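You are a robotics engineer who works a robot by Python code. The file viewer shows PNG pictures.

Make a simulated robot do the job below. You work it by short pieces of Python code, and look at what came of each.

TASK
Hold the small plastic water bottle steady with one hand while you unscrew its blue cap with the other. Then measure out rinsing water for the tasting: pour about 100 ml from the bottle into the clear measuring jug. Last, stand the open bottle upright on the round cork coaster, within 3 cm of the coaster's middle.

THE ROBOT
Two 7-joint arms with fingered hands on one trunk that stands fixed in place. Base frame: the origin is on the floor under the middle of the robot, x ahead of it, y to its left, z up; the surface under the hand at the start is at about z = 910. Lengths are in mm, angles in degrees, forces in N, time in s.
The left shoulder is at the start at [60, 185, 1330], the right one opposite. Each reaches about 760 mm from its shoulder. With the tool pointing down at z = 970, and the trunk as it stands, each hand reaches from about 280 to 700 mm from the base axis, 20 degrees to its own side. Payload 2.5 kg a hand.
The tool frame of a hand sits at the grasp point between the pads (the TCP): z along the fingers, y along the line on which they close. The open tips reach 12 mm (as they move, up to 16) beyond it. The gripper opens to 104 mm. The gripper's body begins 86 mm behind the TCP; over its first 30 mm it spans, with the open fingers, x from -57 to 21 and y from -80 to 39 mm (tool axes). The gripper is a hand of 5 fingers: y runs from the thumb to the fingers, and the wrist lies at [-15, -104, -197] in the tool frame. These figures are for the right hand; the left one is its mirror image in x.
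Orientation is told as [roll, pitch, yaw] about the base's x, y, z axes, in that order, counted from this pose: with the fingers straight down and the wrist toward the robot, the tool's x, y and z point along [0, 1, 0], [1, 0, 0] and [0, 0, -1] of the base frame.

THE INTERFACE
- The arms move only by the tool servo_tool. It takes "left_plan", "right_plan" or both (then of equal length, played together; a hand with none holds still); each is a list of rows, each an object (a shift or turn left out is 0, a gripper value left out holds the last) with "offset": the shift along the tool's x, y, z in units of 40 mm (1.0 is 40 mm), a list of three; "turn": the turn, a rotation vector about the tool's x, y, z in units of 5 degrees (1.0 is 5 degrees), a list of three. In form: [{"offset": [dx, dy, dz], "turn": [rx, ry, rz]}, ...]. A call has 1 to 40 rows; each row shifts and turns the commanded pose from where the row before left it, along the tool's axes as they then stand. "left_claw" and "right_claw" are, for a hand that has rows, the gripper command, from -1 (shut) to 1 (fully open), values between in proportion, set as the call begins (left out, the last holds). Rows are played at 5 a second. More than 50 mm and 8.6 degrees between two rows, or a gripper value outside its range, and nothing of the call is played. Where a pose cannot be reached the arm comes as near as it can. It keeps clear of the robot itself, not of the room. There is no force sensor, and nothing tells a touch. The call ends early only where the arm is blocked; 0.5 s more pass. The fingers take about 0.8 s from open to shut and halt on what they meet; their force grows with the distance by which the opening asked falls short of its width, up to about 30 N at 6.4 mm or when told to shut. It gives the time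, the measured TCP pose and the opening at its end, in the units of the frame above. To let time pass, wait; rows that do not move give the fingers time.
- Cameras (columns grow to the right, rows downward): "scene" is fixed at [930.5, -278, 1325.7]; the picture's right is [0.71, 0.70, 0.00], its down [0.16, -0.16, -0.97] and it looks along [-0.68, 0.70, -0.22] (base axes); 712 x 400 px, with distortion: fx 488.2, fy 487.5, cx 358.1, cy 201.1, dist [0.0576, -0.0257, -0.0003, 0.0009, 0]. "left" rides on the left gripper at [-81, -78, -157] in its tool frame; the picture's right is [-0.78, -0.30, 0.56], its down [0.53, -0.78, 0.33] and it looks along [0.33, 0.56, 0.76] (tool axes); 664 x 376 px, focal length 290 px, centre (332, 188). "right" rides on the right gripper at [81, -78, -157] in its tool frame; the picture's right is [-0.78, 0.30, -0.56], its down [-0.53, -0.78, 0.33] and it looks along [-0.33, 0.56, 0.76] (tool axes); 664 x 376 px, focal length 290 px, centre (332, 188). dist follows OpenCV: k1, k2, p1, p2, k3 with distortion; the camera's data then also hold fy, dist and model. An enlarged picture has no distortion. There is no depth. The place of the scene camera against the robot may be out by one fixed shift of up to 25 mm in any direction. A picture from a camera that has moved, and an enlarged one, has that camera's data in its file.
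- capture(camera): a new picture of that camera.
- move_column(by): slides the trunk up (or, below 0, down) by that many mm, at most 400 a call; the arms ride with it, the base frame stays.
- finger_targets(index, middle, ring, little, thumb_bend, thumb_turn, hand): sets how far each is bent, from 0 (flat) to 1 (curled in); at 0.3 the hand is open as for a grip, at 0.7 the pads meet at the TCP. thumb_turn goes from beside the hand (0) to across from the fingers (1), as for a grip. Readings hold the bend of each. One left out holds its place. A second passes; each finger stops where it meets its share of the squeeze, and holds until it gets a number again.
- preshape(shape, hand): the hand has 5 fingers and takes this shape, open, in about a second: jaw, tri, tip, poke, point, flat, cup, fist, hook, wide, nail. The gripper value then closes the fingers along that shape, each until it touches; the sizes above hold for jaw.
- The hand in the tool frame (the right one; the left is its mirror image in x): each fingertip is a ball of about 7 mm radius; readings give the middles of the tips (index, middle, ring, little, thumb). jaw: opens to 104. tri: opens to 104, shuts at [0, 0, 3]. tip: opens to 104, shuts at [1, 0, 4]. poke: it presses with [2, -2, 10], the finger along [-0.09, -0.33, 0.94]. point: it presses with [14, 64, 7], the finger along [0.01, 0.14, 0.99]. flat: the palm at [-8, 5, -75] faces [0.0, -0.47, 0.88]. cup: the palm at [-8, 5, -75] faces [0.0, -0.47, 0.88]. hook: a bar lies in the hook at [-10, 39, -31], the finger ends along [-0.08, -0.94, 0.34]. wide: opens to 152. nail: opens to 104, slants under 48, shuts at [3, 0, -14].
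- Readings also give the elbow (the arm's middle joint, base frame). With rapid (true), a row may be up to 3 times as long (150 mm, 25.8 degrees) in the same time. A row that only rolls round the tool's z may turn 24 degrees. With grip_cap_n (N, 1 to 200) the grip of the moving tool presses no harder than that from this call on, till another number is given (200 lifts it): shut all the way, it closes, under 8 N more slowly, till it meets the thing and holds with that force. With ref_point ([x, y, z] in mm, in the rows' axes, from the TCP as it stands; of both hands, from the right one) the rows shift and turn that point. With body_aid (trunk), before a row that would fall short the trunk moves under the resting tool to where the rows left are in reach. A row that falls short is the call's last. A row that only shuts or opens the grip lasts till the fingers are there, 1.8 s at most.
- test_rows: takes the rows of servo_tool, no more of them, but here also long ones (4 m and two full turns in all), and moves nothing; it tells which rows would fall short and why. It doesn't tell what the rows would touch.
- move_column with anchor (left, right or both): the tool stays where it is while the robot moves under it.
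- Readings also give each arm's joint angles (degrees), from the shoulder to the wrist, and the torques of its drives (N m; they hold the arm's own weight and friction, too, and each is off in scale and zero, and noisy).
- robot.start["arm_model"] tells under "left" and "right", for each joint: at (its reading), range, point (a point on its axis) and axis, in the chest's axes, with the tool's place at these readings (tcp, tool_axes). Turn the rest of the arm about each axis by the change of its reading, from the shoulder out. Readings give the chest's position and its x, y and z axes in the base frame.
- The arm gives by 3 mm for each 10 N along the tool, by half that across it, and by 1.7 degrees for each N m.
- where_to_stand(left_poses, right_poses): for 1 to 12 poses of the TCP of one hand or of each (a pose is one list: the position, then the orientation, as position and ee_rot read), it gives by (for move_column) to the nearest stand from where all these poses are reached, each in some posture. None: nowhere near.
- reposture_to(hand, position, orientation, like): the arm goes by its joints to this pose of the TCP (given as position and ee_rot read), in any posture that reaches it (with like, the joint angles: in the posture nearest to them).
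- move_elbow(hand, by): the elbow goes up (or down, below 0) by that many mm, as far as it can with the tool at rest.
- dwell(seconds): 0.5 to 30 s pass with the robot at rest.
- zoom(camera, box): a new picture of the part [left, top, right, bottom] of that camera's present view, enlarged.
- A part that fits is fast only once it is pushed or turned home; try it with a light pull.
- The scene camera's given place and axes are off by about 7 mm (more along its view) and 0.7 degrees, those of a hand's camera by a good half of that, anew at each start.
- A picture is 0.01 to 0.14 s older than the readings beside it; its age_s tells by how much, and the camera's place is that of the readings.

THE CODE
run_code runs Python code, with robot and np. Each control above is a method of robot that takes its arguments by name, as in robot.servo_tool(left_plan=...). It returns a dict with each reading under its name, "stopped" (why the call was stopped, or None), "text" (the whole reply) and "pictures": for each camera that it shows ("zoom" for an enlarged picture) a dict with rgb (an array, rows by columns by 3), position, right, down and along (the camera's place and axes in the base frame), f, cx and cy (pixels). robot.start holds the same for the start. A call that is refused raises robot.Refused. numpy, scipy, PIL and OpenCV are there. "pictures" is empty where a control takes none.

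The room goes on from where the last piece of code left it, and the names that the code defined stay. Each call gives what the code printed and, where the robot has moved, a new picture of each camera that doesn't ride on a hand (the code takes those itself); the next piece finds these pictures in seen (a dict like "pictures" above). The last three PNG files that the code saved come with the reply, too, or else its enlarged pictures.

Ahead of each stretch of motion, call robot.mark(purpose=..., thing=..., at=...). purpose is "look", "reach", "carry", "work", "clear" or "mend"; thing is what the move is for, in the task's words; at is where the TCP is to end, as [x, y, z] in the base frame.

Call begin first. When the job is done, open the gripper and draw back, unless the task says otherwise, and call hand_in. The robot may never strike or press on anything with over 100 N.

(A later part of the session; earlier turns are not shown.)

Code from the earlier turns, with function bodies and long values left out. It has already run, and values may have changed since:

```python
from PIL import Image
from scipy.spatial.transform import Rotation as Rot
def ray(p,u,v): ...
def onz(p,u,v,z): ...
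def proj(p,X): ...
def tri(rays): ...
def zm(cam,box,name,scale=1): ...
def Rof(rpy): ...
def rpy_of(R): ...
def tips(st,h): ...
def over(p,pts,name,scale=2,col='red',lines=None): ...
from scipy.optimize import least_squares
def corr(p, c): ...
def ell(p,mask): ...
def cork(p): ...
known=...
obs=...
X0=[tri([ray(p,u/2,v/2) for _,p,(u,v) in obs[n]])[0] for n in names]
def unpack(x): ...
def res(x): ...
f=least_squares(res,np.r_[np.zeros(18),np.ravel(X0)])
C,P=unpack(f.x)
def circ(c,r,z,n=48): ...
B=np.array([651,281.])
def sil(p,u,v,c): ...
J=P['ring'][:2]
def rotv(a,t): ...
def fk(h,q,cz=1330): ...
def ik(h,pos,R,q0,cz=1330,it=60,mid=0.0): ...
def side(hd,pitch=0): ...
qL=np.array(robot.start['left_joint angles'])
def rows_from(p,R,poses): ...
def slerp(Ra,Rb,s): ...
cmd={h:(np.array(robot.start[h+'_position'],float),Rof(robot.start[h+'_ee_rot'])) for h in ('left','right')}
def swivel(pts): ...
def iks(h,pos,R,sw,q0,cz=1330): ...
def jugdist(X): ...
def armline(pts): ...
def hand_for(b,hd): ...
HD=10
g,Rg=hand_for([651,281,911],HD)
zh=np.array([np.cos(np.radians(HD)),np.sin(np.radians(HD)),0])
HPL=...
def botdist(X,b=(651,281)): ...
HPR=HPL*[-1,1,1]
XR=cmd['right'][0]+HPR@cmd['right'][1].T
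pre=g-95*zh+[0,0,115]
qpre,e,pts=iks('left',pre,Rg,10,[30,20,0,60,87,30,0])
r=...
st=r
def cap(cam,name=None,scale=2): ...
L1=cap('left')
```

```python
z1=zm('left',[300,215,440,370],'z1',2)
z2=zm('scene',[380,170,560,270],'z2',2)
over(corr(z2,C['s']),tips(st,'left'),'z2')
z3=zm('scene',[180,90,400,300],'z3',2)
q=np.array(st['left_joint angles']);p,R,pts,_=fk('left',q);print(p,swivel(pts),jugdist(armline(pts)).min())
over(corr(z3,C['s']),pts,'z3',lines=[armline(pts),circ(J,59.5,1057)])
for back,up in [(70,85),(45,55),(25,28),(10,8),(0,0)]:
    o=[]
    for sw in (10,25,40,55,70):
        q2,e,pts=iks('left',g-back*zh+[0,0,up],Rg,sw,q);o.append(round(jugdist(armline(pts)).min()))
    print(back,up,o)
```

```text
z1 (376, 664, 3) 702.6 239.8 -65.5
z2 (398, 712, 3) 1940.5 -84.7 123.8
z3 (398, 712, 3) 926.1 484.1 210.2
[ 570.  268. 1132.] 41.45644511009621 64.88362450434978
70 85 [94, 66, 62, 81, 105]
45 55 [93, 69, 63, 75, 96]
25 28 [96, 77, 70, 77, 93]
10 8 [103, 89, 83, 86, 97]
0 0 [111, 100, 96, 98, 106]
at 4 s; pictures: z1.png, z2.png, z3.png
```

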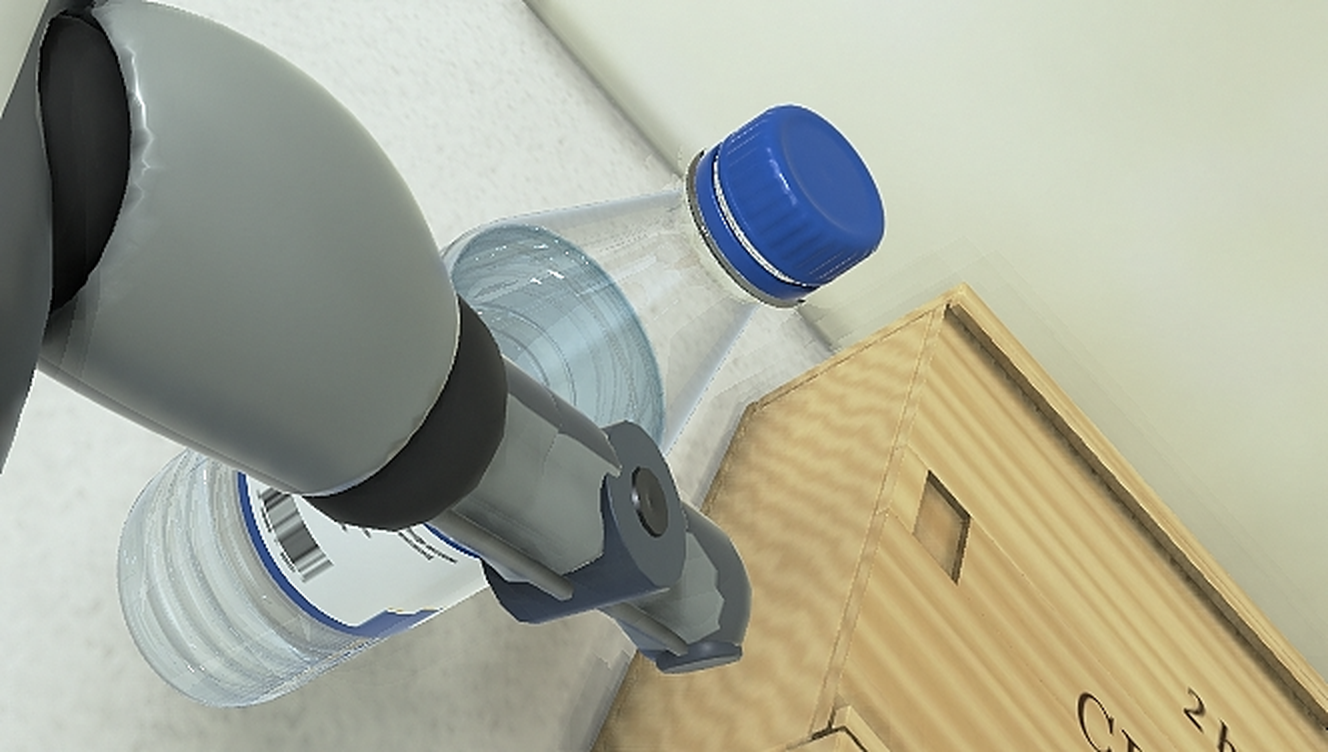

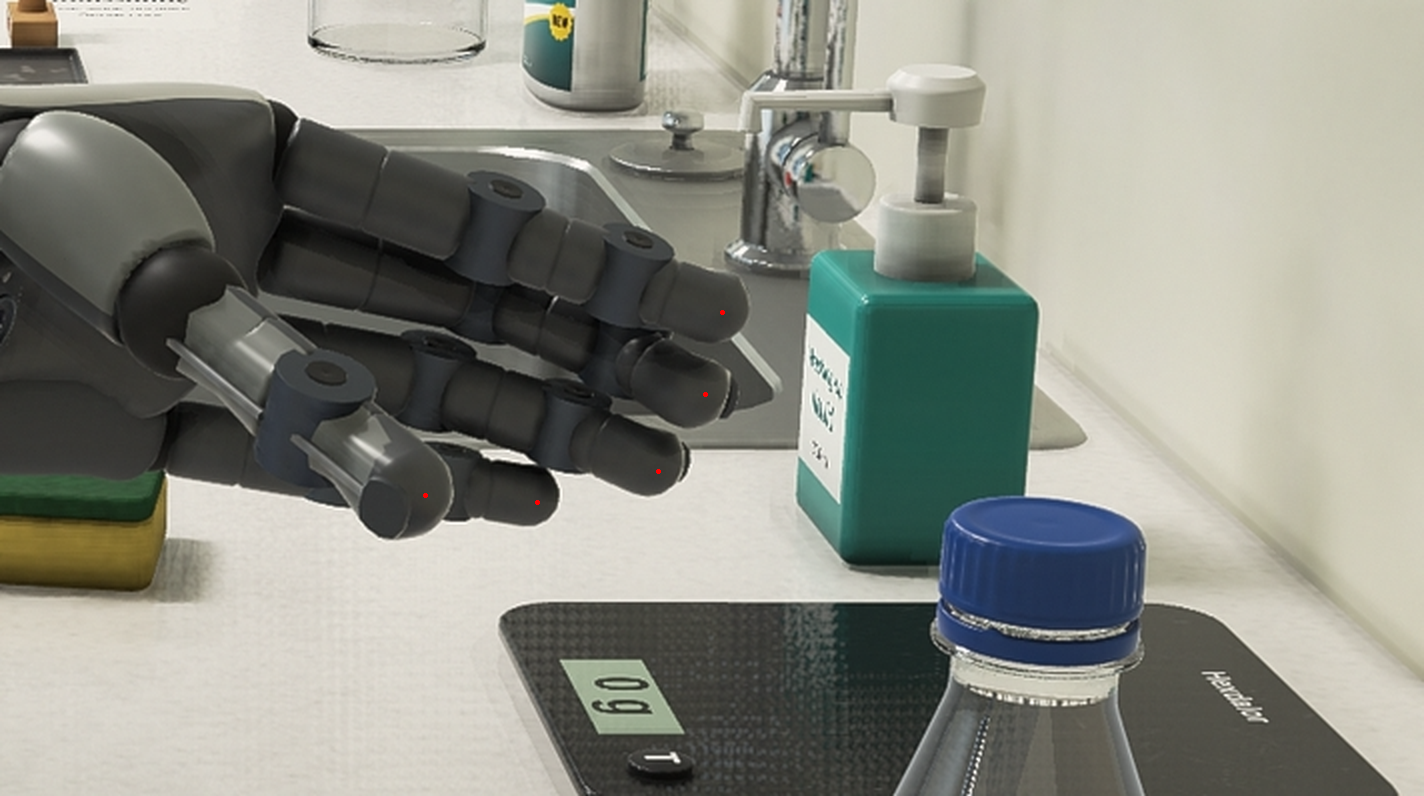

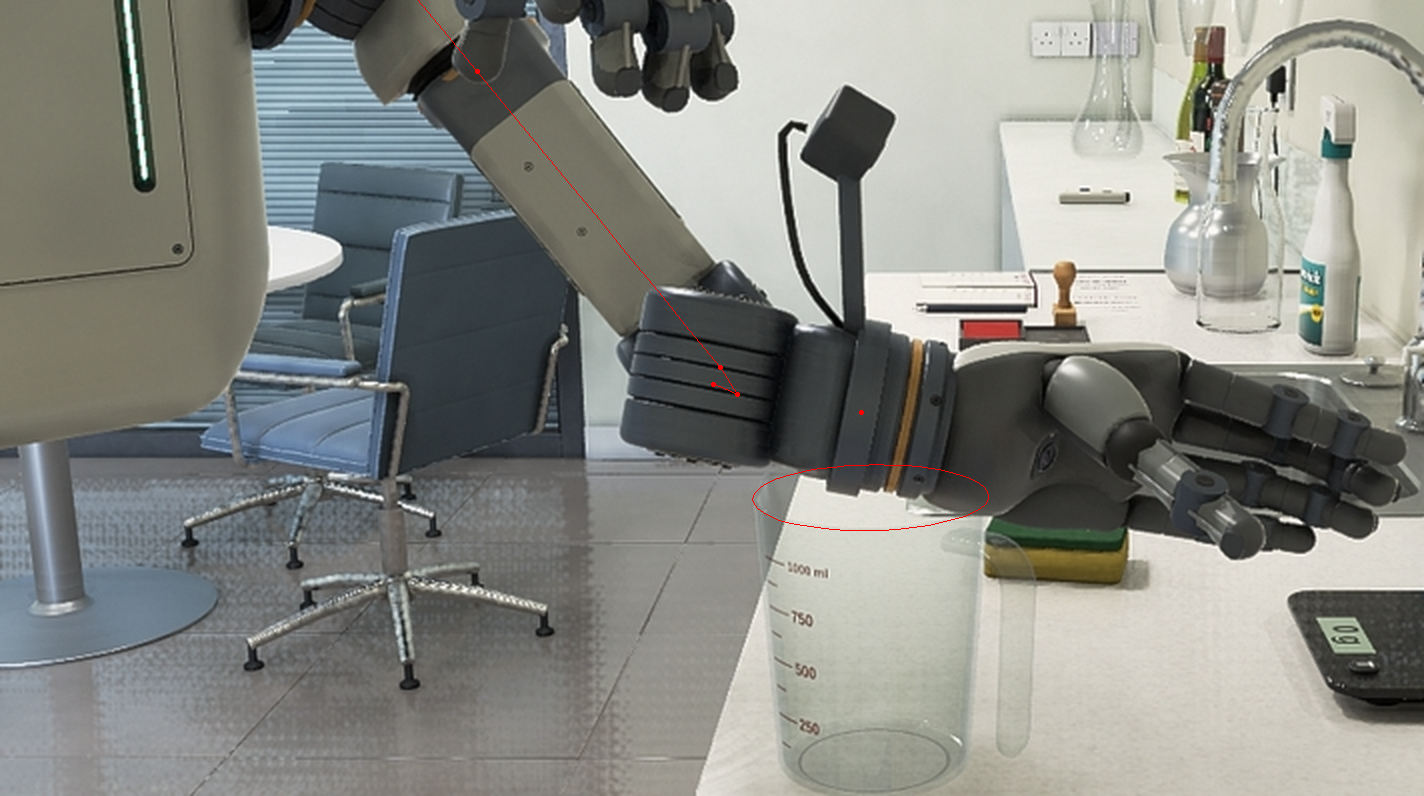

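```python
t1=tips(st,'left')
known+=[('s',z2,t1[0],(711,305)),('s',z2,t1[1],(694,386)),('s',z2,t1[2],(648,459)),('s',z2,t1[3],(528,495)),('s',z2,t1[4],(412,488)),('l',L1,t1[0],(650,349)),('l',L1,t1[1],(618,372)),('l',L1,t1[2],(580,388))]
obs['cap']+=[('l',z1,(833,177)),('s',z2,(1045,521))]
obs['tare']+=[('l',L1,(241,192)),('s',z2,(661,759))]
f=least_squares(res,f.x if len(f.x)>10 else np.r_[np.zeros(18),np.ravel(X0)])
C,P=unpack(f.x);np.set_printoptions(precision=1);print(C);print(P);print(f.cost,f.fun)
B=P['cap'][:2];zt=P['cap'][2]
over(corr(z1,C['l']),None,'a',lines=[circ(B,15.5,zt),circ(B,30,P['water'][2]),circ(B,32,P['boxb'][2]+8),circ(B,32.5,975)])
```

```text
{'s': array([ 5.6,  6.6,  0.6, -0.9, -0.5, -0.3]), 'l': array([-1.7, -0.1, -4.5,  0.4, -0.2, -0.1]), 'r': array([-2. , -0.7,  0.4, -0.1, -0.4, -0.3])}
{'cap': array([ 653.3,  283.1, 1126.3]), 'coaster': array([356.2, 184.8, 914.1]), 'ring': array([259.9, 332.5, 910. ]), 'boxb': array([748.7, 216.2, 908.5]), 'boxt': array([ 747.7,  217.8, 1017.5]), 'towel': array([725.2, 215.5, 914.2]), 'tare': array([395.5, 586.5, 931.7]), 'water': array([ 653.4,  283.6, 1048.6])}
24.024027332399687 [ 0.4  0.5  0.  -1.6 -0.9 -0.4 -0.6 -0.  -1.5  1.1 -0.5 -0.2 -0.7 -0.2
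  0.1 -0.3 -0.9 -0.6 -0.9  0.3 -0.2 -1.  -0.6 -0.5  1.1  0.2  0.4  0.3
  0.3  0.5 -0.1 -0.  -0.6 -0.2 -0.3  0.2 -0.   0.4 -0.   0.5 -0.1  0.9
 -0.1  0.2  0.1  0.2 -0.1  0.1  0.8 -1.7 -0.3  1.4 -0.2  0.4 -0.4 -1.2
  0.2 -0.7 -0.3  0.2 -0.4  0.7 -0.5 -0.7  0.5 -0.2 -0.2  0.6  0.2 -0.3
  0.1 -0.  -1.2  0.   0.1 -0.2  0.5  2.9 -1.2 -0.5  1.7 -1.1  0.3 -1.
  0.9  0.7  0.4 -0.6 -0.1  0.1 -0.2  0.5  0.2 -0.4 -0.5  0.3 -0.  -0.2
  0.3 -0.4 -0.2 -0.3 -0.3 -0.1 -0.5  0.7 -1.1]
at 4 s; pictures: a.png
```

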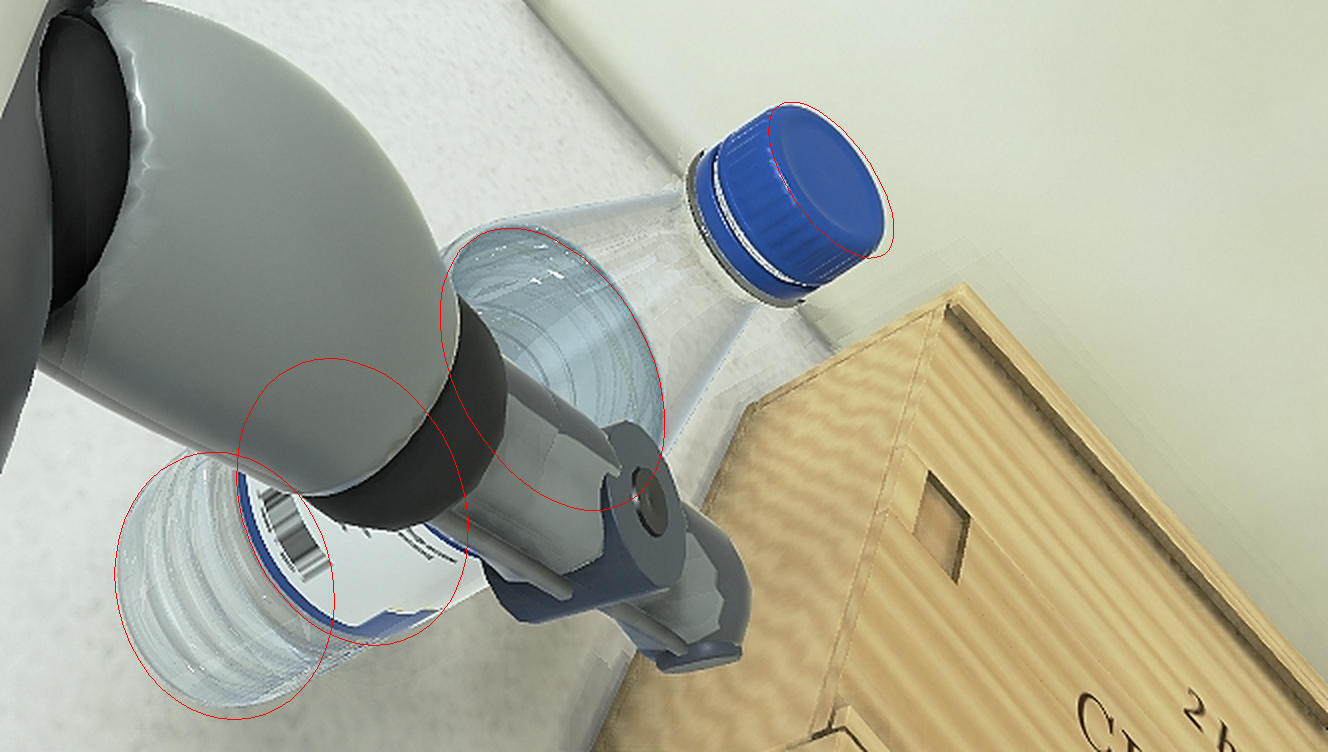

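```python
from scipy.interpolate import CubicSpline,PchipInterpolator
def ease(n,k=0.3):
    t=(np.arange(n)+0.5)/n;v=np.minimum(1,np.minimum(t,1-t)/k);v=np.sin(v*np.pi/2);s=np.cumsum(v);return s/s[-1]
def curve(way):
    way=np.array(way,float);d=np.r_[0,np.cumsum(np.linalg.norm(np.diff(way,axis=0),axis=1))];return PchipInterpolator(d/d[-1],way)
def show(r,hs=('left','right')):
    print('t',r['t'],'stopped',r['stopped'],'chest',r['chest position'])
    for h in hs: print(h,r[h+'_position'],r[h+'_ee_rot'],'w',r[h+'_width'],'q',r[h+'_joint angles'],'elbow',r[h+'_elbow'],'\n   bend',r[h+'_bend'],'tips',r[h+'_fingertips'],'\n   tq',r[h+'_joint torques'])
def go(left=None,right=None,test=False,**kw):
    global st
    a={}
    if left is not None:a['left_plan']=rows_from(*cmd['left'],left)
    if right is not None:a['right_plan']=rows_from(*cmd['right'],right)
    if test:
        t=robot.test_rows(**a)['text'];print(t);return t
    r=robot.servo_tool(**a,**kw);st=r
    for h,pl in (('left',left),('right',right)):
        if pl is not None:
            cmd[h]=(np.array(pl[-1][0],float),pl[-1][1])
            print(h,'err',np.array(r[h+'_position'])-cmd[h][0],np.degrees(Rot.from_matrix(Rof(r[h+'_ee_rot'])@cmd[h][1].T).as_rotvec()))
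    extra=[l for l in r['text'].split('\n') if not l.startswith(('left_','right_','t:','trunk','chest'))]
    if extra:print(extra)
    show(r,[h for h,pl in (('left',left),('right',right)) if pl is not None]);return r
DEP=10;GH=103;ZT=910
J=P['ring'][:2]
g,Rg=hand_for([*B,ZT],HD);print(g)
cv=curve([cmd['left'][0],g-48*zh+[0,0,58],g-22*zh+[0,0,22],g])
pl=[(cv(s),Rg) for s in ease(9)]
if 'every row' in go(left=pl,test=True): go(left=pl)
L2=cap('left','l2');z2=zm('scene',[400,220,600,400],'z2',2)
```

```text
[ 663.1  284.8 1013. ]
every row is in reach
left fingertips at the last pose, as now bent (base frame): [[657.0, 343.0, 1018.0], [654.0, 343.0, 1001.0], [646.0, 343.0, 986.0], [624.0, 336.0, 976.0], [675.0, 227.0, 1012.0]]
left err [-1.1  0.2 -0.2] [ 0.  -0.2 -0.1]
["left joints allow a turn about the tool's z of: [40.0, -200.0]"]
t 6.7 stopped None chest [1.2, -0.3, 1330.8]
left [662.0, 285.0, 1012.8] [-75.2, 0.0, 99.9] w 103.6 q [43.5, 9.2, -44.6, 38.2, 131.1, 64.2, 5.6] elbow [257.2, 215.4, 1144.0] 
   bend [0.3, 0.3, 0.3, 0.3, 0.3, 0.97] tips [[-5.9, 57.4, 2.6], [10.7, 59.1, 3.9], [28.6, 59.5, -0.1], [43.2, 56.2, -19.3], [-0.3, -58.8, 2.1]] 
   tq [12.72, 0.82, 1.12, 4.05, -1.36, 0.2, -0.06]
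z2 (398, 712, 3) 1086.2 44.3 -41.7
at 7 s; pictures: scene, l2.png, z2.png
```

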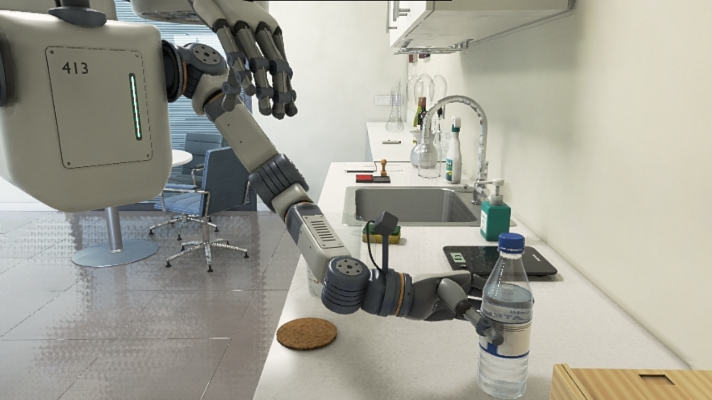

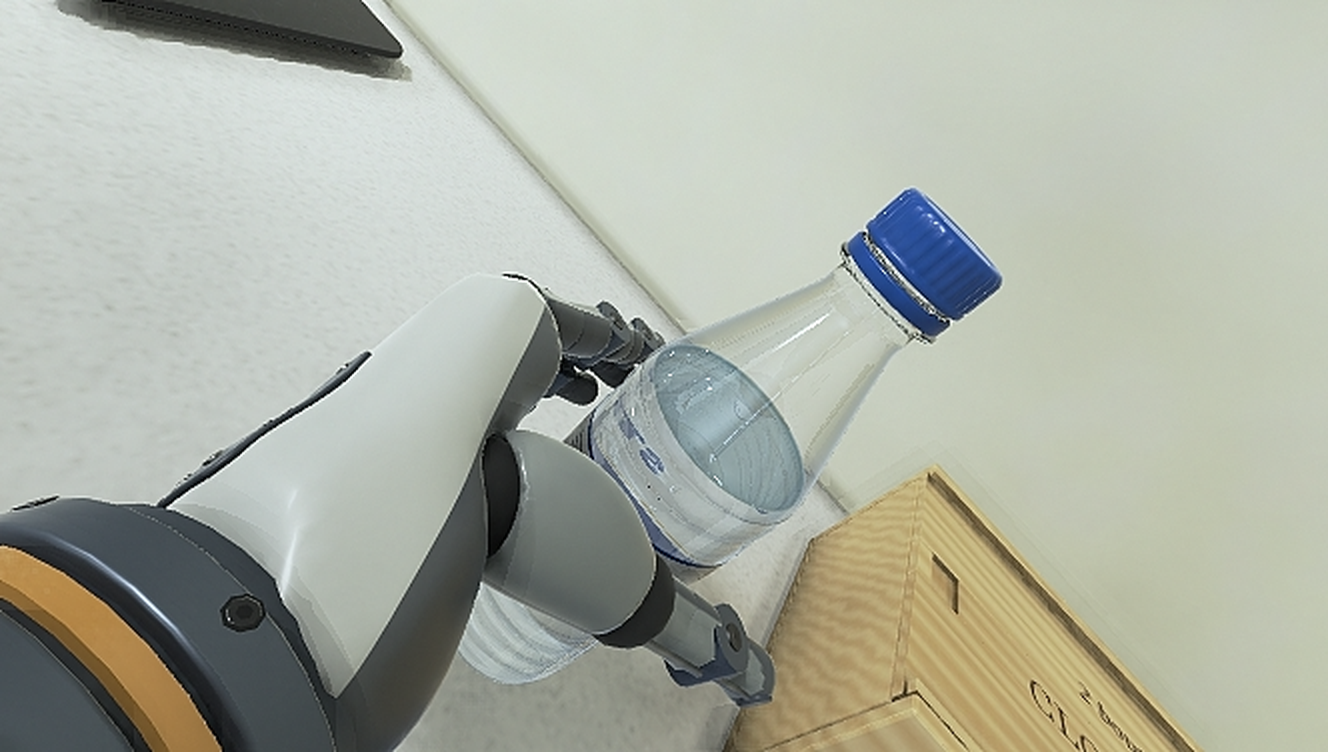

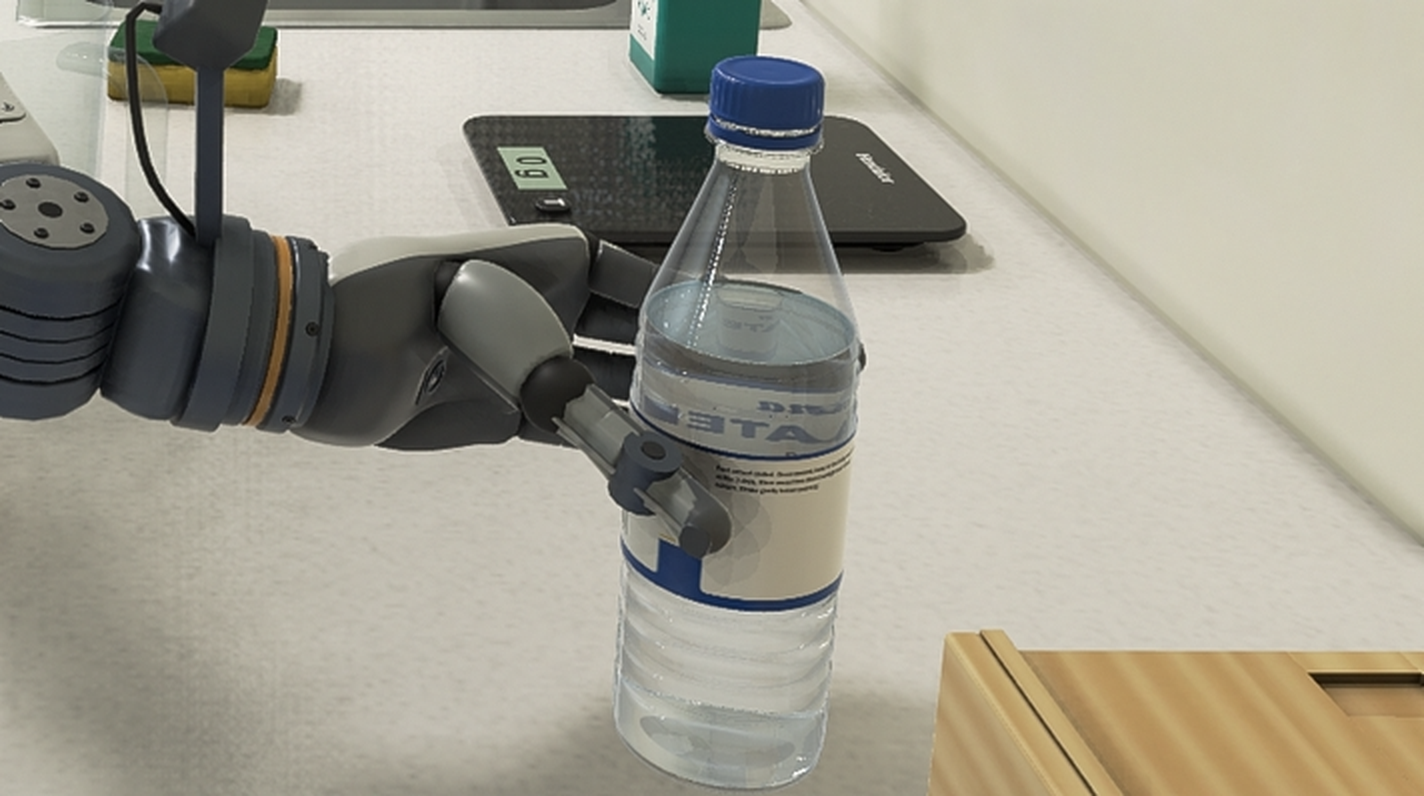

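```python
zl_ref=zm('left',[260,80,520,300],'zlref',2)
zs_top=zm('scene',[455,225,565,330],'zstop',2)
st_ref=st
r=go(left=[cmd['left']],left_claw=-1)
zl_c=zm('left',[260,80,520,300],'zlc',2)
```

```text
zlref (376, 664, 3) 495.0 232.9 184.6
zstop (398, 712, 3) 1855.6 -216.2 -90.1
left err [-0.9  0.7 -0.4] [0.2 0.1 0. ]
["left joints allow a turn about the tool's z of: [40.0, -200.0]"]
t 9.2 stopped None chest [1.2, -0.3, 1330.8]
left [662.2, 285.5, 1012.6] [-74.9, -0.2, 100.0] w 45.4 q [43.6, 9.1, -44.6, 37.8, 131.1, 64.1, 5.4] elbow [254.7, 214.8, 1145.7] 
   bend [0.51, 0.5, 0.49, 0.53, 0.55, 1.0] tips [[-6.0, 30.7, 3.0], [11.4, 33.7, 4.4], [28.3, 35.2, 0.2], [43.5, 32.1, -11.7], [-0.6, -31.2, 2.5]] 
   tq [13.69, 0.03, 0.65, 3.92, -1.33, -0.06, 0.1]
zlc (376, 664, 3) 495.0 232.9 184.6
at 9 s; pictures: scene, zlref.png, zstop.png, zlc.png
```

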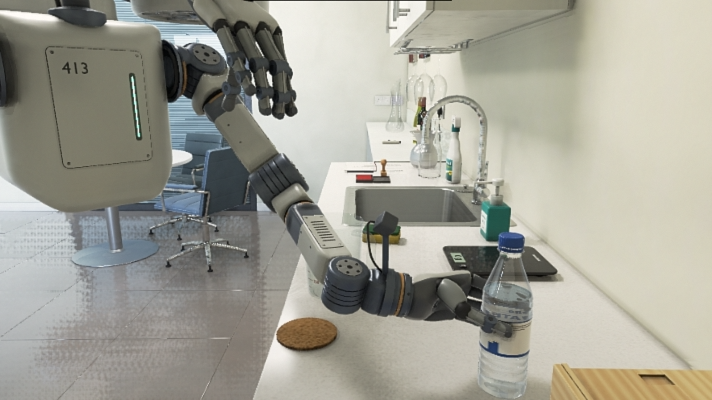

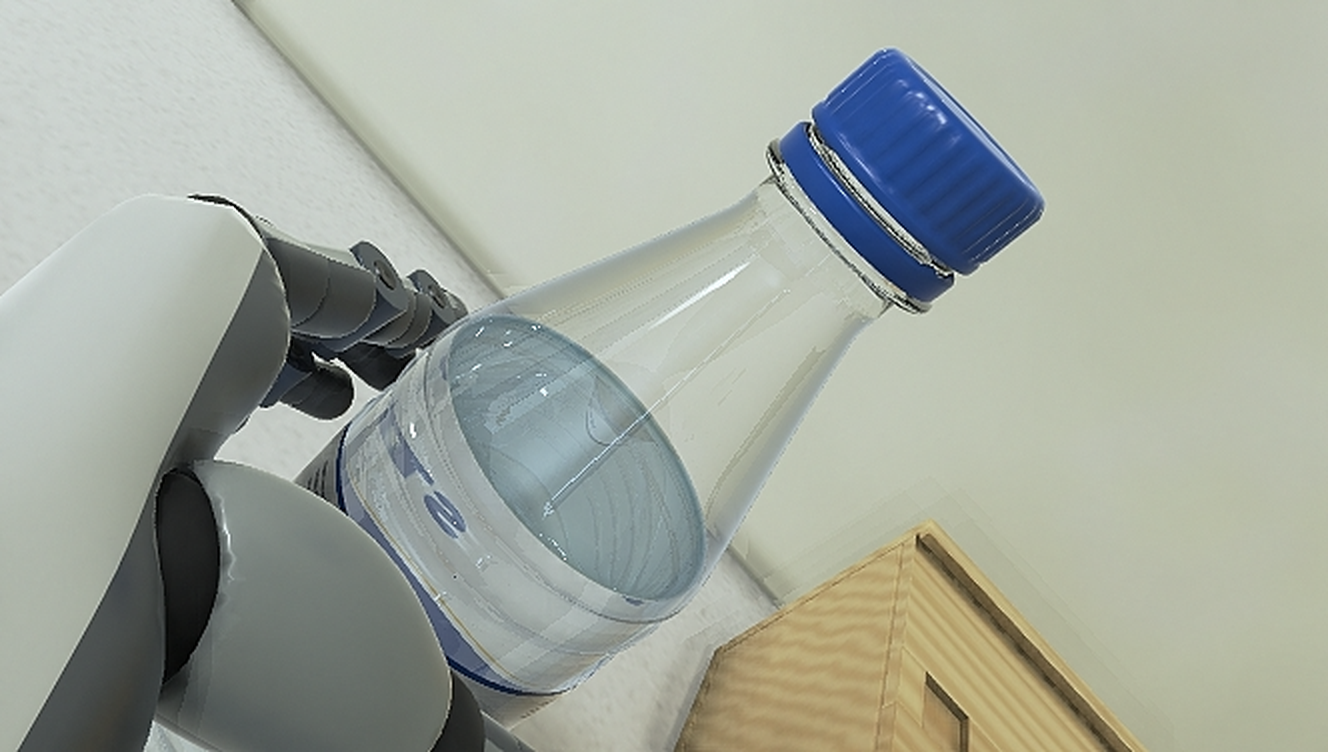

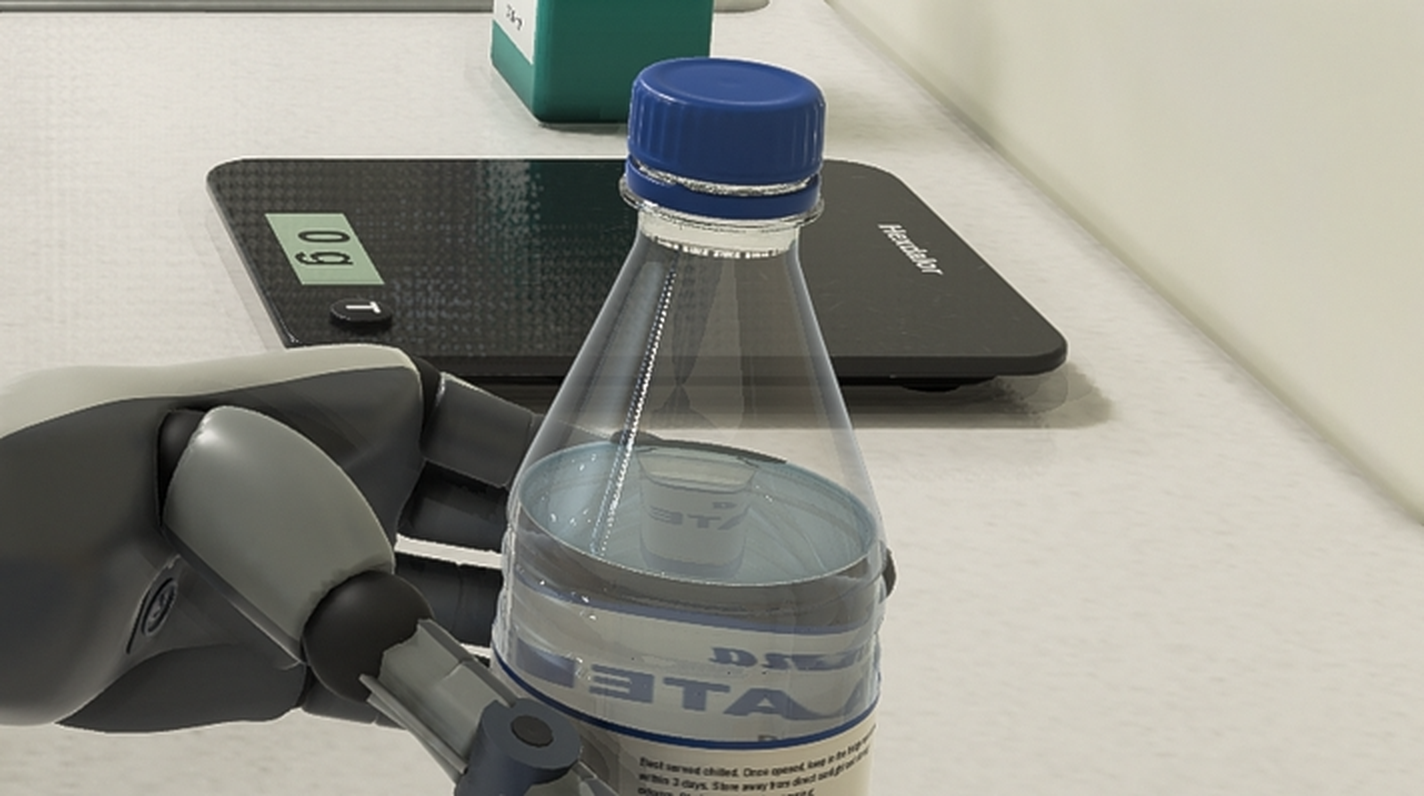

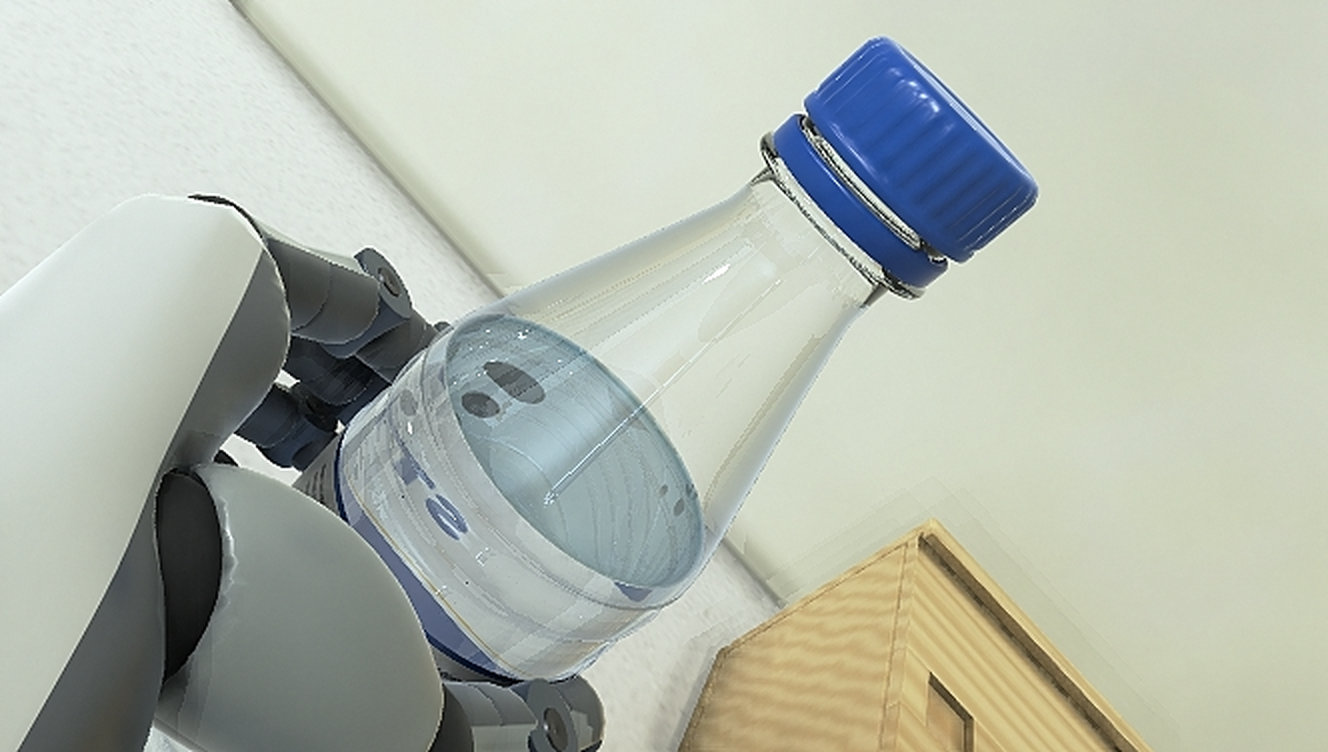

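```python
def Rz(a): return rotv([0,0,1],np.radians(a))
def carry_left(way,hd0,hd1,n,k=0.3):
    cv=curve(way);return [hand_for(cv(s),hd0+(hd1-hd0)*(3*s*s-2*s**3)) for s in ease(n,k)]
for H,hd1 in [((395,35,985),-55),((380,20,985),-55),((400,0,985),-55),((370,0,970),-60)]:
  for y0 in (-150,-200,-240):
    H=np.array(H,float)
    lp=carry_left([[*B,ZT],[B[0]-12,B[1]-10,ZT+45],[560,190,ZT+90],H],HD,hd1,16)
    top=H+[0,0,216]
    rp=[(cmd['right'][0]*(1-s)+s*(top+[0,0,60]),Rof([0,0,y0*s])) for s in np.linspace(0,1,17)[1:]]
    rp+=[(top,Rof([0,0,y0]))]+[(top,Rof([0,0,y])) for y in np.linspace(y0,60,16)[1:]]
    lp+=[lp[-1]]*(len(rp)-len(lp))
    t=robot.test_rows(left_plan=rows_from(*cmd['left'],lp),right_plan=rows_from(*cmd['right'],rp))['text']
    print(H,y0,[l for l in t.split('\n') if 'fingertips' not in l])
```

```text
[395.  35. 985.] -150 ["right hand would fall short: row 9, 10, 11, 12, 13, 14, 15, 16, 17, 18, 19, 20 (row 9: the arm would meet the robot's body; short by 2.0 mm and 4.0 degrees; another posture of the arm reaches the last pose; with body_aid the robot looks for a place from which the rows are in reach)"]
[395.  35. 985.] -200 ["right hand would fall short: row 7, 8, 9, 10, 11, 12, 13, 14, 15, 16, 17, 18, 19, 20, 21, 22, 23 (row 7: the arm would meet the robot's body; short by 3.0 mm and 10.0 degrees; another posture of the arm reaches the last pose; with body_aid the robot looks for a place from which the rows are in reach)"]
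[395.  35. 985.] -240 ["right hand would fall short: row 6, 7, 8, 9, 10, 11, 12, 13, 14, 15, 16, 17, 18, 19, 20, 21, 22, 23, 24 (row 6: the arm would meet the robot's body; short by 3.0 mm and 15.0 degrees; another posture of the arm reaches the last pose; with body_aid the robot looks for a place from which the rows are in reach)"]
[380.  20. 985.] -150 ["right hand would fall short: row 10, 11, 12, 13, 14, 15, 16, 17, 18, 19 (row 10: the arm would meet the robot's body; short by 4.0 mm and 7.0 degrees; another posture of the arm reaches the last pose; with body_aid the robot looks for a place from which the rows are in reach)"]
[380.  20. 985.] -200 ["right hand would fall short: row 7, 8, 9, 10, 11, 12, 13, 14, 15, 16, 17, 18, 19, 20, 21, 22 (row 7: the arm would meet the robot's body; short by 3.0 mm and 6.0 degrees; another posture of the arm reaches the last pose; with body_aid the robot looks for a place from which the rows are in reach)"]
[380.  20. 985.] -240 ["right hand would fall short: row 6, 7, 8, 9, 10, 11, 12, 13, 14, 15, 16, 17, 18, 19, 20, 21, 22, 23 (row 6: the arm would meet the robot's body; short by 3.0 mm and 12.0 degrees; another posture of the arm reaches the last pose; with body_aid the robot looks for a place from which the rows are in reach)"]
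[400.   0. 985.] -150 ["right hand would fall short: row 11, 12, 13, 14, 15, 16, 17, 18, 19 (row 11: the arm would meet the robot's body; short by 5.0 mm and 11.0 degrees; another posture of the arm reaches the last pose; with body_aid the robot looks for a place from which the rows are in reach)"]
[400.   0. 985.] -200 ["right hand would fall short: row 7, 8, 9, 10, 11, 12, 13, 14, 15, 16, 17, 18, 19, 20, 21, 22 (row 7: the arm would meet the robot's body; short by 2.0 mm and 3.0 degrees; another posture of the arm reaches the last pose; with body_aid the robot looks for a place from which the rows are in reach)"]
[400.   0. 985.] -240 ["right hand would fall short: row 6, 7, 8, 9, 10, 11, 12, 13, 14, 15, 16, 17, 18, 19, 20, 21, 22, 23 (row 6: the arm would meet the robot's body; short by 3.0 mm and 8.0 degrees; another posture of the arm reaches the last pose; with body_aid the robot looks for a place from which the rows are in reach)"]
[370.   0. 970.] -150 ["right hand would fall short: row 13, 14, 15, 16 (row 13: the arm would meet the robot's body; short by 8.0 mm and 12.0 degrees; another posture of the arm reaches the last pose; with body_aid the robot looks for a place from which the rows are in reach)"]
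[370.   0. 970.] -200 ["right hand would fall short: row 8, 9, 10, 11, 12, 13, 14, 15, 16, 17, 18, 19, 20, 21 (row 8: the arm would meet the robot's body; short by 5.0 mm and 10.0 degrees; another posture of the arm reaches the last pose; with body_aid the robot looks for a place from which the rows are in reach)"]
[370.   0. 970.] -240 ["right hand would fall short: row 6, 7, 8, 9, 10, 11, 12, 13, 14, 15, 16, 17, 18, 19, 20, 21, 22 (row 6: the arm would meet the robot's body; short by 2.0 mm and 5.0 degrees; another posture of the arm reaches the last pose; with body_aid the robot looks for a place from which the rows are in reach)"]
at 9 s; pictures: scene
```

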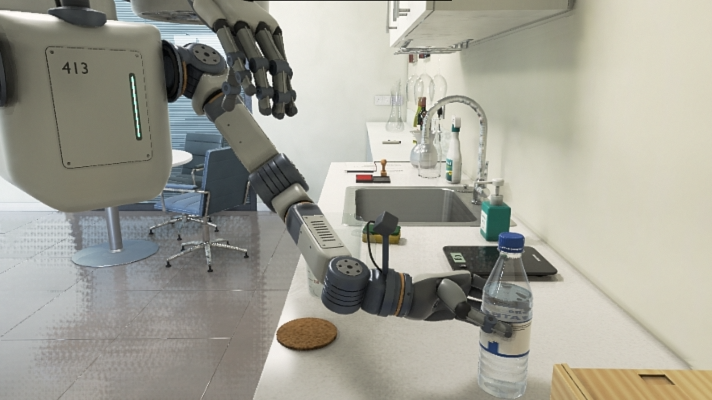

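```python
import re
def first_short(t):
    m=re.search(r'would fall short: row (\d+).*?\((row \d+: [^;]*)',t);return (int(m.group(1)),m.group(2)) if m else (None,'')
for x,y in [(450,75),(470,45),(420,40),(400,0),(400,-40),(370,-40),(370,-80),(420,-80),(340,-20)]:
  for z in (1126,1180):
    top=np.array([x,y,z],float)
    a=[(cmd['right'][0]*(1-s)+s*top,Rof([0,0,0])) for s in np.linspace(0,1,5)[1:]]
    o=[]
    for sg,n in ((-1,26),(1,14)):
        rp=a+[(top,Rof([0,0,sg*10*(i+1)])) for i in range(n)]
        k,why=first_short(robot.test_rows(right_plan=rows_from(*cmd['right'],rp))['text'])
        o.append((sg*10*((k-5) if k else n),why[7:50]))
    print(top,o)
```

```text
[ 450.   75. 1126.] [(-80, ' joint 2, 6 at its end (1 is at the shoulde'), (60, ' joint 7 at its end (1 is at the shoulder)')]
[ 450.   75. 1180.] [(-80, ' joint 2, 6 at its end (1 is at the shoulde'), (60, ' joint 7 at its end (1 is at the shoulder)')]
[ 470.   45. 1126.] [(-90, ' joint 2, 6 at its end (1 is at the shoulde'), (60, ' joint 7 at its end (1 is at the shoulder)')]
[ 470.   45. 1180.] [(-90, ' joint 2, 6 at its end (1 is at the shoulde'), (60, ' joint 7 at its end (1 is at the shoulder)')]
[ 420.   40. 1126.] [(-130, ' joint 2, 6 at its end (1 is at the shoulde'), (70, ' joint 7 at its end (1 is at the shoulder)')]
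[ 420.   40. 1180.] [(-110, " the arm would meet the robot's body"), (60, ' joint 7 at its end (1 is at the shoulder)')]
[ 400.    0. 1126.] [(-260, ''), (70, ' joint 7 at its end (1 is at the shoulder)')]
[ 400.    0. 1180.] [(-260, ''), (60, ' joint 7 at its end (1 is at the shoulder)')]
[ 400.  -40. 1126.] [(-260, ''), (60, ' joint 7 at its end (1 is at the shoulder)')]
[ 400.  -40. 1180.] [(-260, ''), (60, ' joint 7 at its end (1 is at the shoulder)')]
[ 370.  -40. 1126.] [(-260, ''), (60, ' joint 7 at its end (1 is at the shoulder)')]
[ 370.  -40. 1180.] [(-260, ''), (60, ' joint 7 at its end (1 is at the shoulder)')]
[ 370.  -80. 1126.] [(-260, ''), (60, ' joint 7 at its end (1 is at the shoulder)')]
[ 370.  -80. 1180.] [(-260, ''), (60, ' joint 7 at its end (1 is at the shoulder)')]
[ 420.  -80. 1126.] [(-260, ''), (50, ' joint 7 at its end (1 is at the shoulder)')]
[ 420.  -80. 1180.] [(-260, ''), (50, ' joint 7 at its end (1 is at the shoulder)')]
[ 340.  -20. 1126.] [(-260, ''), (70, ' joint 7 at its end (1 is at the shoulder)')]
[ 340.  -20. 1180.] [(-260, ''), (70, ' joint 7 at its end (1 is at the shoulder)')]
at 9 s; pictures: scene
```

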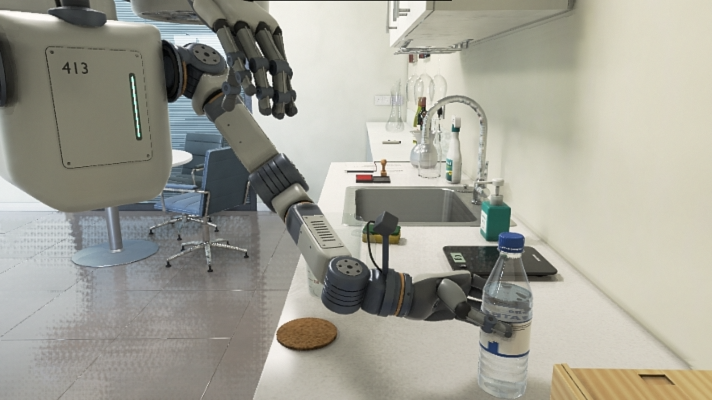

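```python
H=np.array([400,-15,960.]);HD1=-55;Y0=-250
N=22
def carry_left(way,hd0,hd1,n,k=0.3,s0=0.):
    cv=curve(way);out=[]
    for s in ease(n,k):
        u=np.clip((s-s0)/(1-s0),0,1);out.append(hand_for(cv(s),hd0+(hd1-hd0)*(3*u*u-2*u**3)))
    return out
lp=carry_left([[*B,ZT],[B[0]-6,B[1]-8,ZT+35],[590,190,ZT+72],[470,45,ZT+64],H],HD,HD1,N,s0=0.15)
q=np.array(st['left_joint angles'])
for p,R in lp:
    q,e,pts=ik('left',p,R,q,it=20)
    w=min(jugdist(armline(iks('left',p,R,sw,q)[2])).min() for sw in (30,45,60))
    print(p,q,round(e),pts[3],round(jugdist(armline(pts)).min()),round(w))
top=H+[0,0,216.3]
p0=cmd['right'][0];p1=top+[0,0,55]
rp=[]
for i,s in enumerate(ease(N,0.2)):
    u=min(1,(i+1)/8);u=3*u*u-2*u**3;w=(i+1)/N;w=3*w*w-2*w**3
    rp.append((np.r_[p0[:2]*(1-u)+u*p1[:2],p0[2]*(1-w)+w*p1[2]],Rof([0,0,Y0*s])))
print(max(np.linalg.norm(x['turn'])*5 for x in rows_from(*cmd['right'],rp)),max(np.linalg.norm(x['turn'])*5 for x in rows_from(*cmd['left'],lp)),max(np.linalg.norm(x['offset'])*40 for x in rows_from(*cmd['left'],lp)))
rp2=rp+[(top,Rof([0,0,Y0]))]+[(top,Rof([0,0,y])) for y in np.linspace(Y0,55,17)[1:]]
t=go(left=lp+[lp[-1]]*(len(rp2)-N),right=rp2,test=True)
```

```text
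[ 662.9  284.5 1016.3] [ 43.5   9.4 -44.3  39.2 131.6  64.6   4.3] 0 [ 255.3  215.4 1144.9] 96 96
[ 661.9  283.3 1026.1] [ 42.6  10.7 -43.6  43.8 132.6  66.2   1.4] 0 [ 252.1  221.5 1142.7] 92 92
[ 659.5  280.  1040.1] [ 41.6  12.1 -42.8  49.8 134.   68.7  -2.4] 0 [ 248.1  228.3 1140.1] 88 89
[ 655.2  274.  1052. ] [ 40.5  13.  -42.3  55.1 134.8  71.3  -5.6] 0 [ 244.2  232.6 1137.3] 86 87
[ 646.7  261.3 1063.1] [ 39.   13.3 -42.2  60.9 135.2  75.   -8.5] 0 [ 239.1  233.9 1132.8] 84 85
[ 634.   241.6 1073.4] [ 36.9  13.5 -42.7  68.  135.1  78.9 -11.6] 0 [ 231.4  234.7 1126.4] 80 82
[ 618.9  218.3 1081.1] [ 34.2  14.1 -43.7  75.6 135.   81.7 -14.5] 0 [ 221.3  237.3 1118.8] 75 77
[ 603.7  195.5 1084.8] [ 31.4  15.3 -45.2  82.7 134.9  82.7 -16.7] 0 [ 209.7  242.4 1111.8] 70 71
[ 589.3  175.2 1084.9] [ 28.5  17.2 -46.7  89.1 135.2  81.8 -18.3] 0 [ 197.2  251.1 1106.1] 65 66
[ 574.5  154.6 1084.5] [ 25.8  19.7 -48.4  95.1 135.8  79.8 -19.5] 0 [ 184.8  261.9 1102.3] 61 61
[ 559.1  133.8 1083.7] [ 23.3  22.5 -50.2 100.6 136.6  77.  -20.4] 0 [ 173.   274.1 1100.6] 60 59
[ 543.1  113.1 1082.7] [ 21.3  25.5 -52.  105.4 137.5  73.5 -21. ] 0 [ 162.5  287.  1101.1] 59 58
[ 526.6   92.7 1081.5] [ 19.7  28.5 -53.9 109.5 138.3  69.5 -21.3] 0 [ 153.7  299.6 1103.2] 60 59
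[ 509.7   72.7 1080. ] [ 18.4  31.3 -55.7 112.8 138.8  65.4 -21.5] 0 [ 146.5  311.  1106.5] 61 61
[ 492.3   53.6 1078.5] [ 17.5  33.6 -57.6 115.4 139.   61.4 -21.5] 0 [ 140.9  320.3 1109.8] 63 63
[ 474.5   35.4 1076.7] [ 16.8  35.3 -59.5 117.5 138.8  57.9 -21.6] 0 [ 136.3  326.9 1112.4] 64 66
[ 456.7   18.7 1074.1] [ 15.9  36.2 -61.3 119.  137.8  55.4 -21.6] 0 [ 131.9  330.2 1113. ] 66 67
[ 440.1    4.2 1070.9] [ 14.8  36.2 -63.  120.1 136.2  54.2 -21.7] 0 [ 127.3  330.1 1111.5] 67 68
[ 425.8   -7.5 1067.7] [ 13.6  35.6 -64.5 120.7 134.3  54.  -21.8] 0 [ 122.7  327.4 1108.4] 70 69
[ 414.9  -16.1 1065.2] [ 12.5  34.7 -65.7 121.1 132.4  54.5 -22. ] 0 [ 118.4  323.6 1104.8] 73 69
[ 408.1  -21.4 1063.5] [ 11.7  33.9 -66.4 121.2 131.1  55.1 -22.1] 0 [ 115.4  320.4 1102.1] 76 68
[ 405.7  -23.2 1063. ] [ 11.4  33.6 -66.7 121.2 130.6  55.4 -22.2] 0 [ 114.3  319.1 1101.1] 77 68
13.276276239642302 6.643937580995401 28.84939011293245
right hand would fall short: row 12, 13, 14, 15, 16, 17, 18, 19, 20, 21, 22, 23, 24, 25, 26 (row 12: the arm would meet the robot's body; short by 4.0 mm and 13.0 degrees; another posture of the arm reaches the last pose; with body_aid the robot looks for a place from which the rows are in reach)
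left fingertips at the last pose, as now bent (base frame): [[434.0, -10.0, 1067.0], [434.0, -5.0, 1051.0], [430.0, 3.0, 1036.0], [419.0, 13.0, 1025.0], [381.0, -44.0, 1063.0]]
right fingertips at the last pose, as now bent (base frame): [[429.0, 37.0, 1173.0], [444.0, 28.0, 1172.0], [457.0, 18.0, 1176.0], [469.0, 8.0, 1195.0], [367.0, -63.0, 1174.0]]
at 9 s; pictures: scene
```

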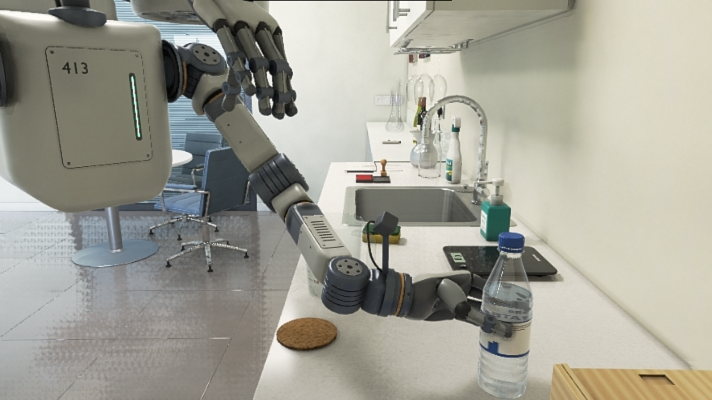

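```python
def plan_meet(H,HD1,Y0,up,N=24):
    lp=carry_left([[*B,ZT],[B[0]-6,B[1]-8,ZT+35],[590,190,ZT+72],[465,35,ZT+60],H],HD,HD1,N,s0=0.15)
    top=H+[0,0,216.3];p0=cmd['right'][0];p1=top+[0,0,up];rp=[];y=0
    for i,s in enumerate(ease(8,0.4)):
        y-=min(8.4,3*(i+1));rp.append((p0*(1-s)+s*p1,Rof([0,0,y])))
    v=np.minimum(1,np.minimum(0.65+0.12*np.arange(N-8),(np.arange(N-8)[::-1]+0.6)/4));v=np.cumsum(v)/v.sum()
    rp+=[(p1,Rof([0,0,y+(Y0-y)*s])) for s in v]
    return lp,rp,top
HPR=HPL*[-1,1,1]
for H,HD1,up in [((390,-40,950),-55,80),((380,-50,950),-58,80),((380,-50,950),-58,100),((370,-40,950),-60,90)]:
    H=np.array(H,float);lp,rp,top=plan_meet(H,HD1,-250,up)
    d=[]
    for (pl_,Rl),(pr,Rr) in zip(lp,rp):
        XL=pl_+np.vstack([HPL,[[-108,0,-39]]])@Rl.T;XR=pr+HPR@Rr.T;d.append(np.linalg.norm(XL[:,None]-XR[None],axis=2).min())
    print(H,up,np.round(d),max(np.linalg.norm(x['turn'])*5 for x in rows_from(*cmd['right'],rp)))
    rp2=rp+[(top,Rof([0,0,-250]))]+[(top,Rof([0,0,y])) for y in np.linspace(-250,55,16)[1:]]
    t=robot.test_rows(left_plan=rows_from(*cmd['left'],lp+[lp[-1]]*16),right_plan=rows_from(*cmd['right'],rp2))['text'];print([l for l in t.split('\n') if 'fingertips' not in l])
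```

```text
[390. -40. 950.] 80 [206. 209. 215. 224. 227. 206. 181. 157. 137. 108.  84.  75.  85. 105.
 109.  98.  92.  83.  88.  95.  91.  92.  95.  96.] 14.213273676360949
['every row is in reach']
[380. -50. 950.] 80 [207. 210. 218. 229. 232. 212. 188. 163. 146. 116.  92.  82.  89. 108.
 114. 101.  95.  88.  90.  97.  91.  92.  95.  96.] 14.213273676360949
['every row is in reach']
[380. -50. 950.] 100 [207. 213. 222. 234. 242. 224. 202. 179. 153. 125. 103.  94. 101. 118.
 124. 113. 108. 103. 105. 111. 107. 109. 111. 112.] 14.213273676360949
['every row is in reach']
[370. -40. 950.] 90 [207. 211. 219. 229. 236. 219. 195. 171. 151. 120.  95.  81.  85. 101.
 117. 104.  97.  91.  92. 100. 101. 101. 103. 104.] 14.213273676360949
['every row is in reach']
at 9 s; pictures: scene
```

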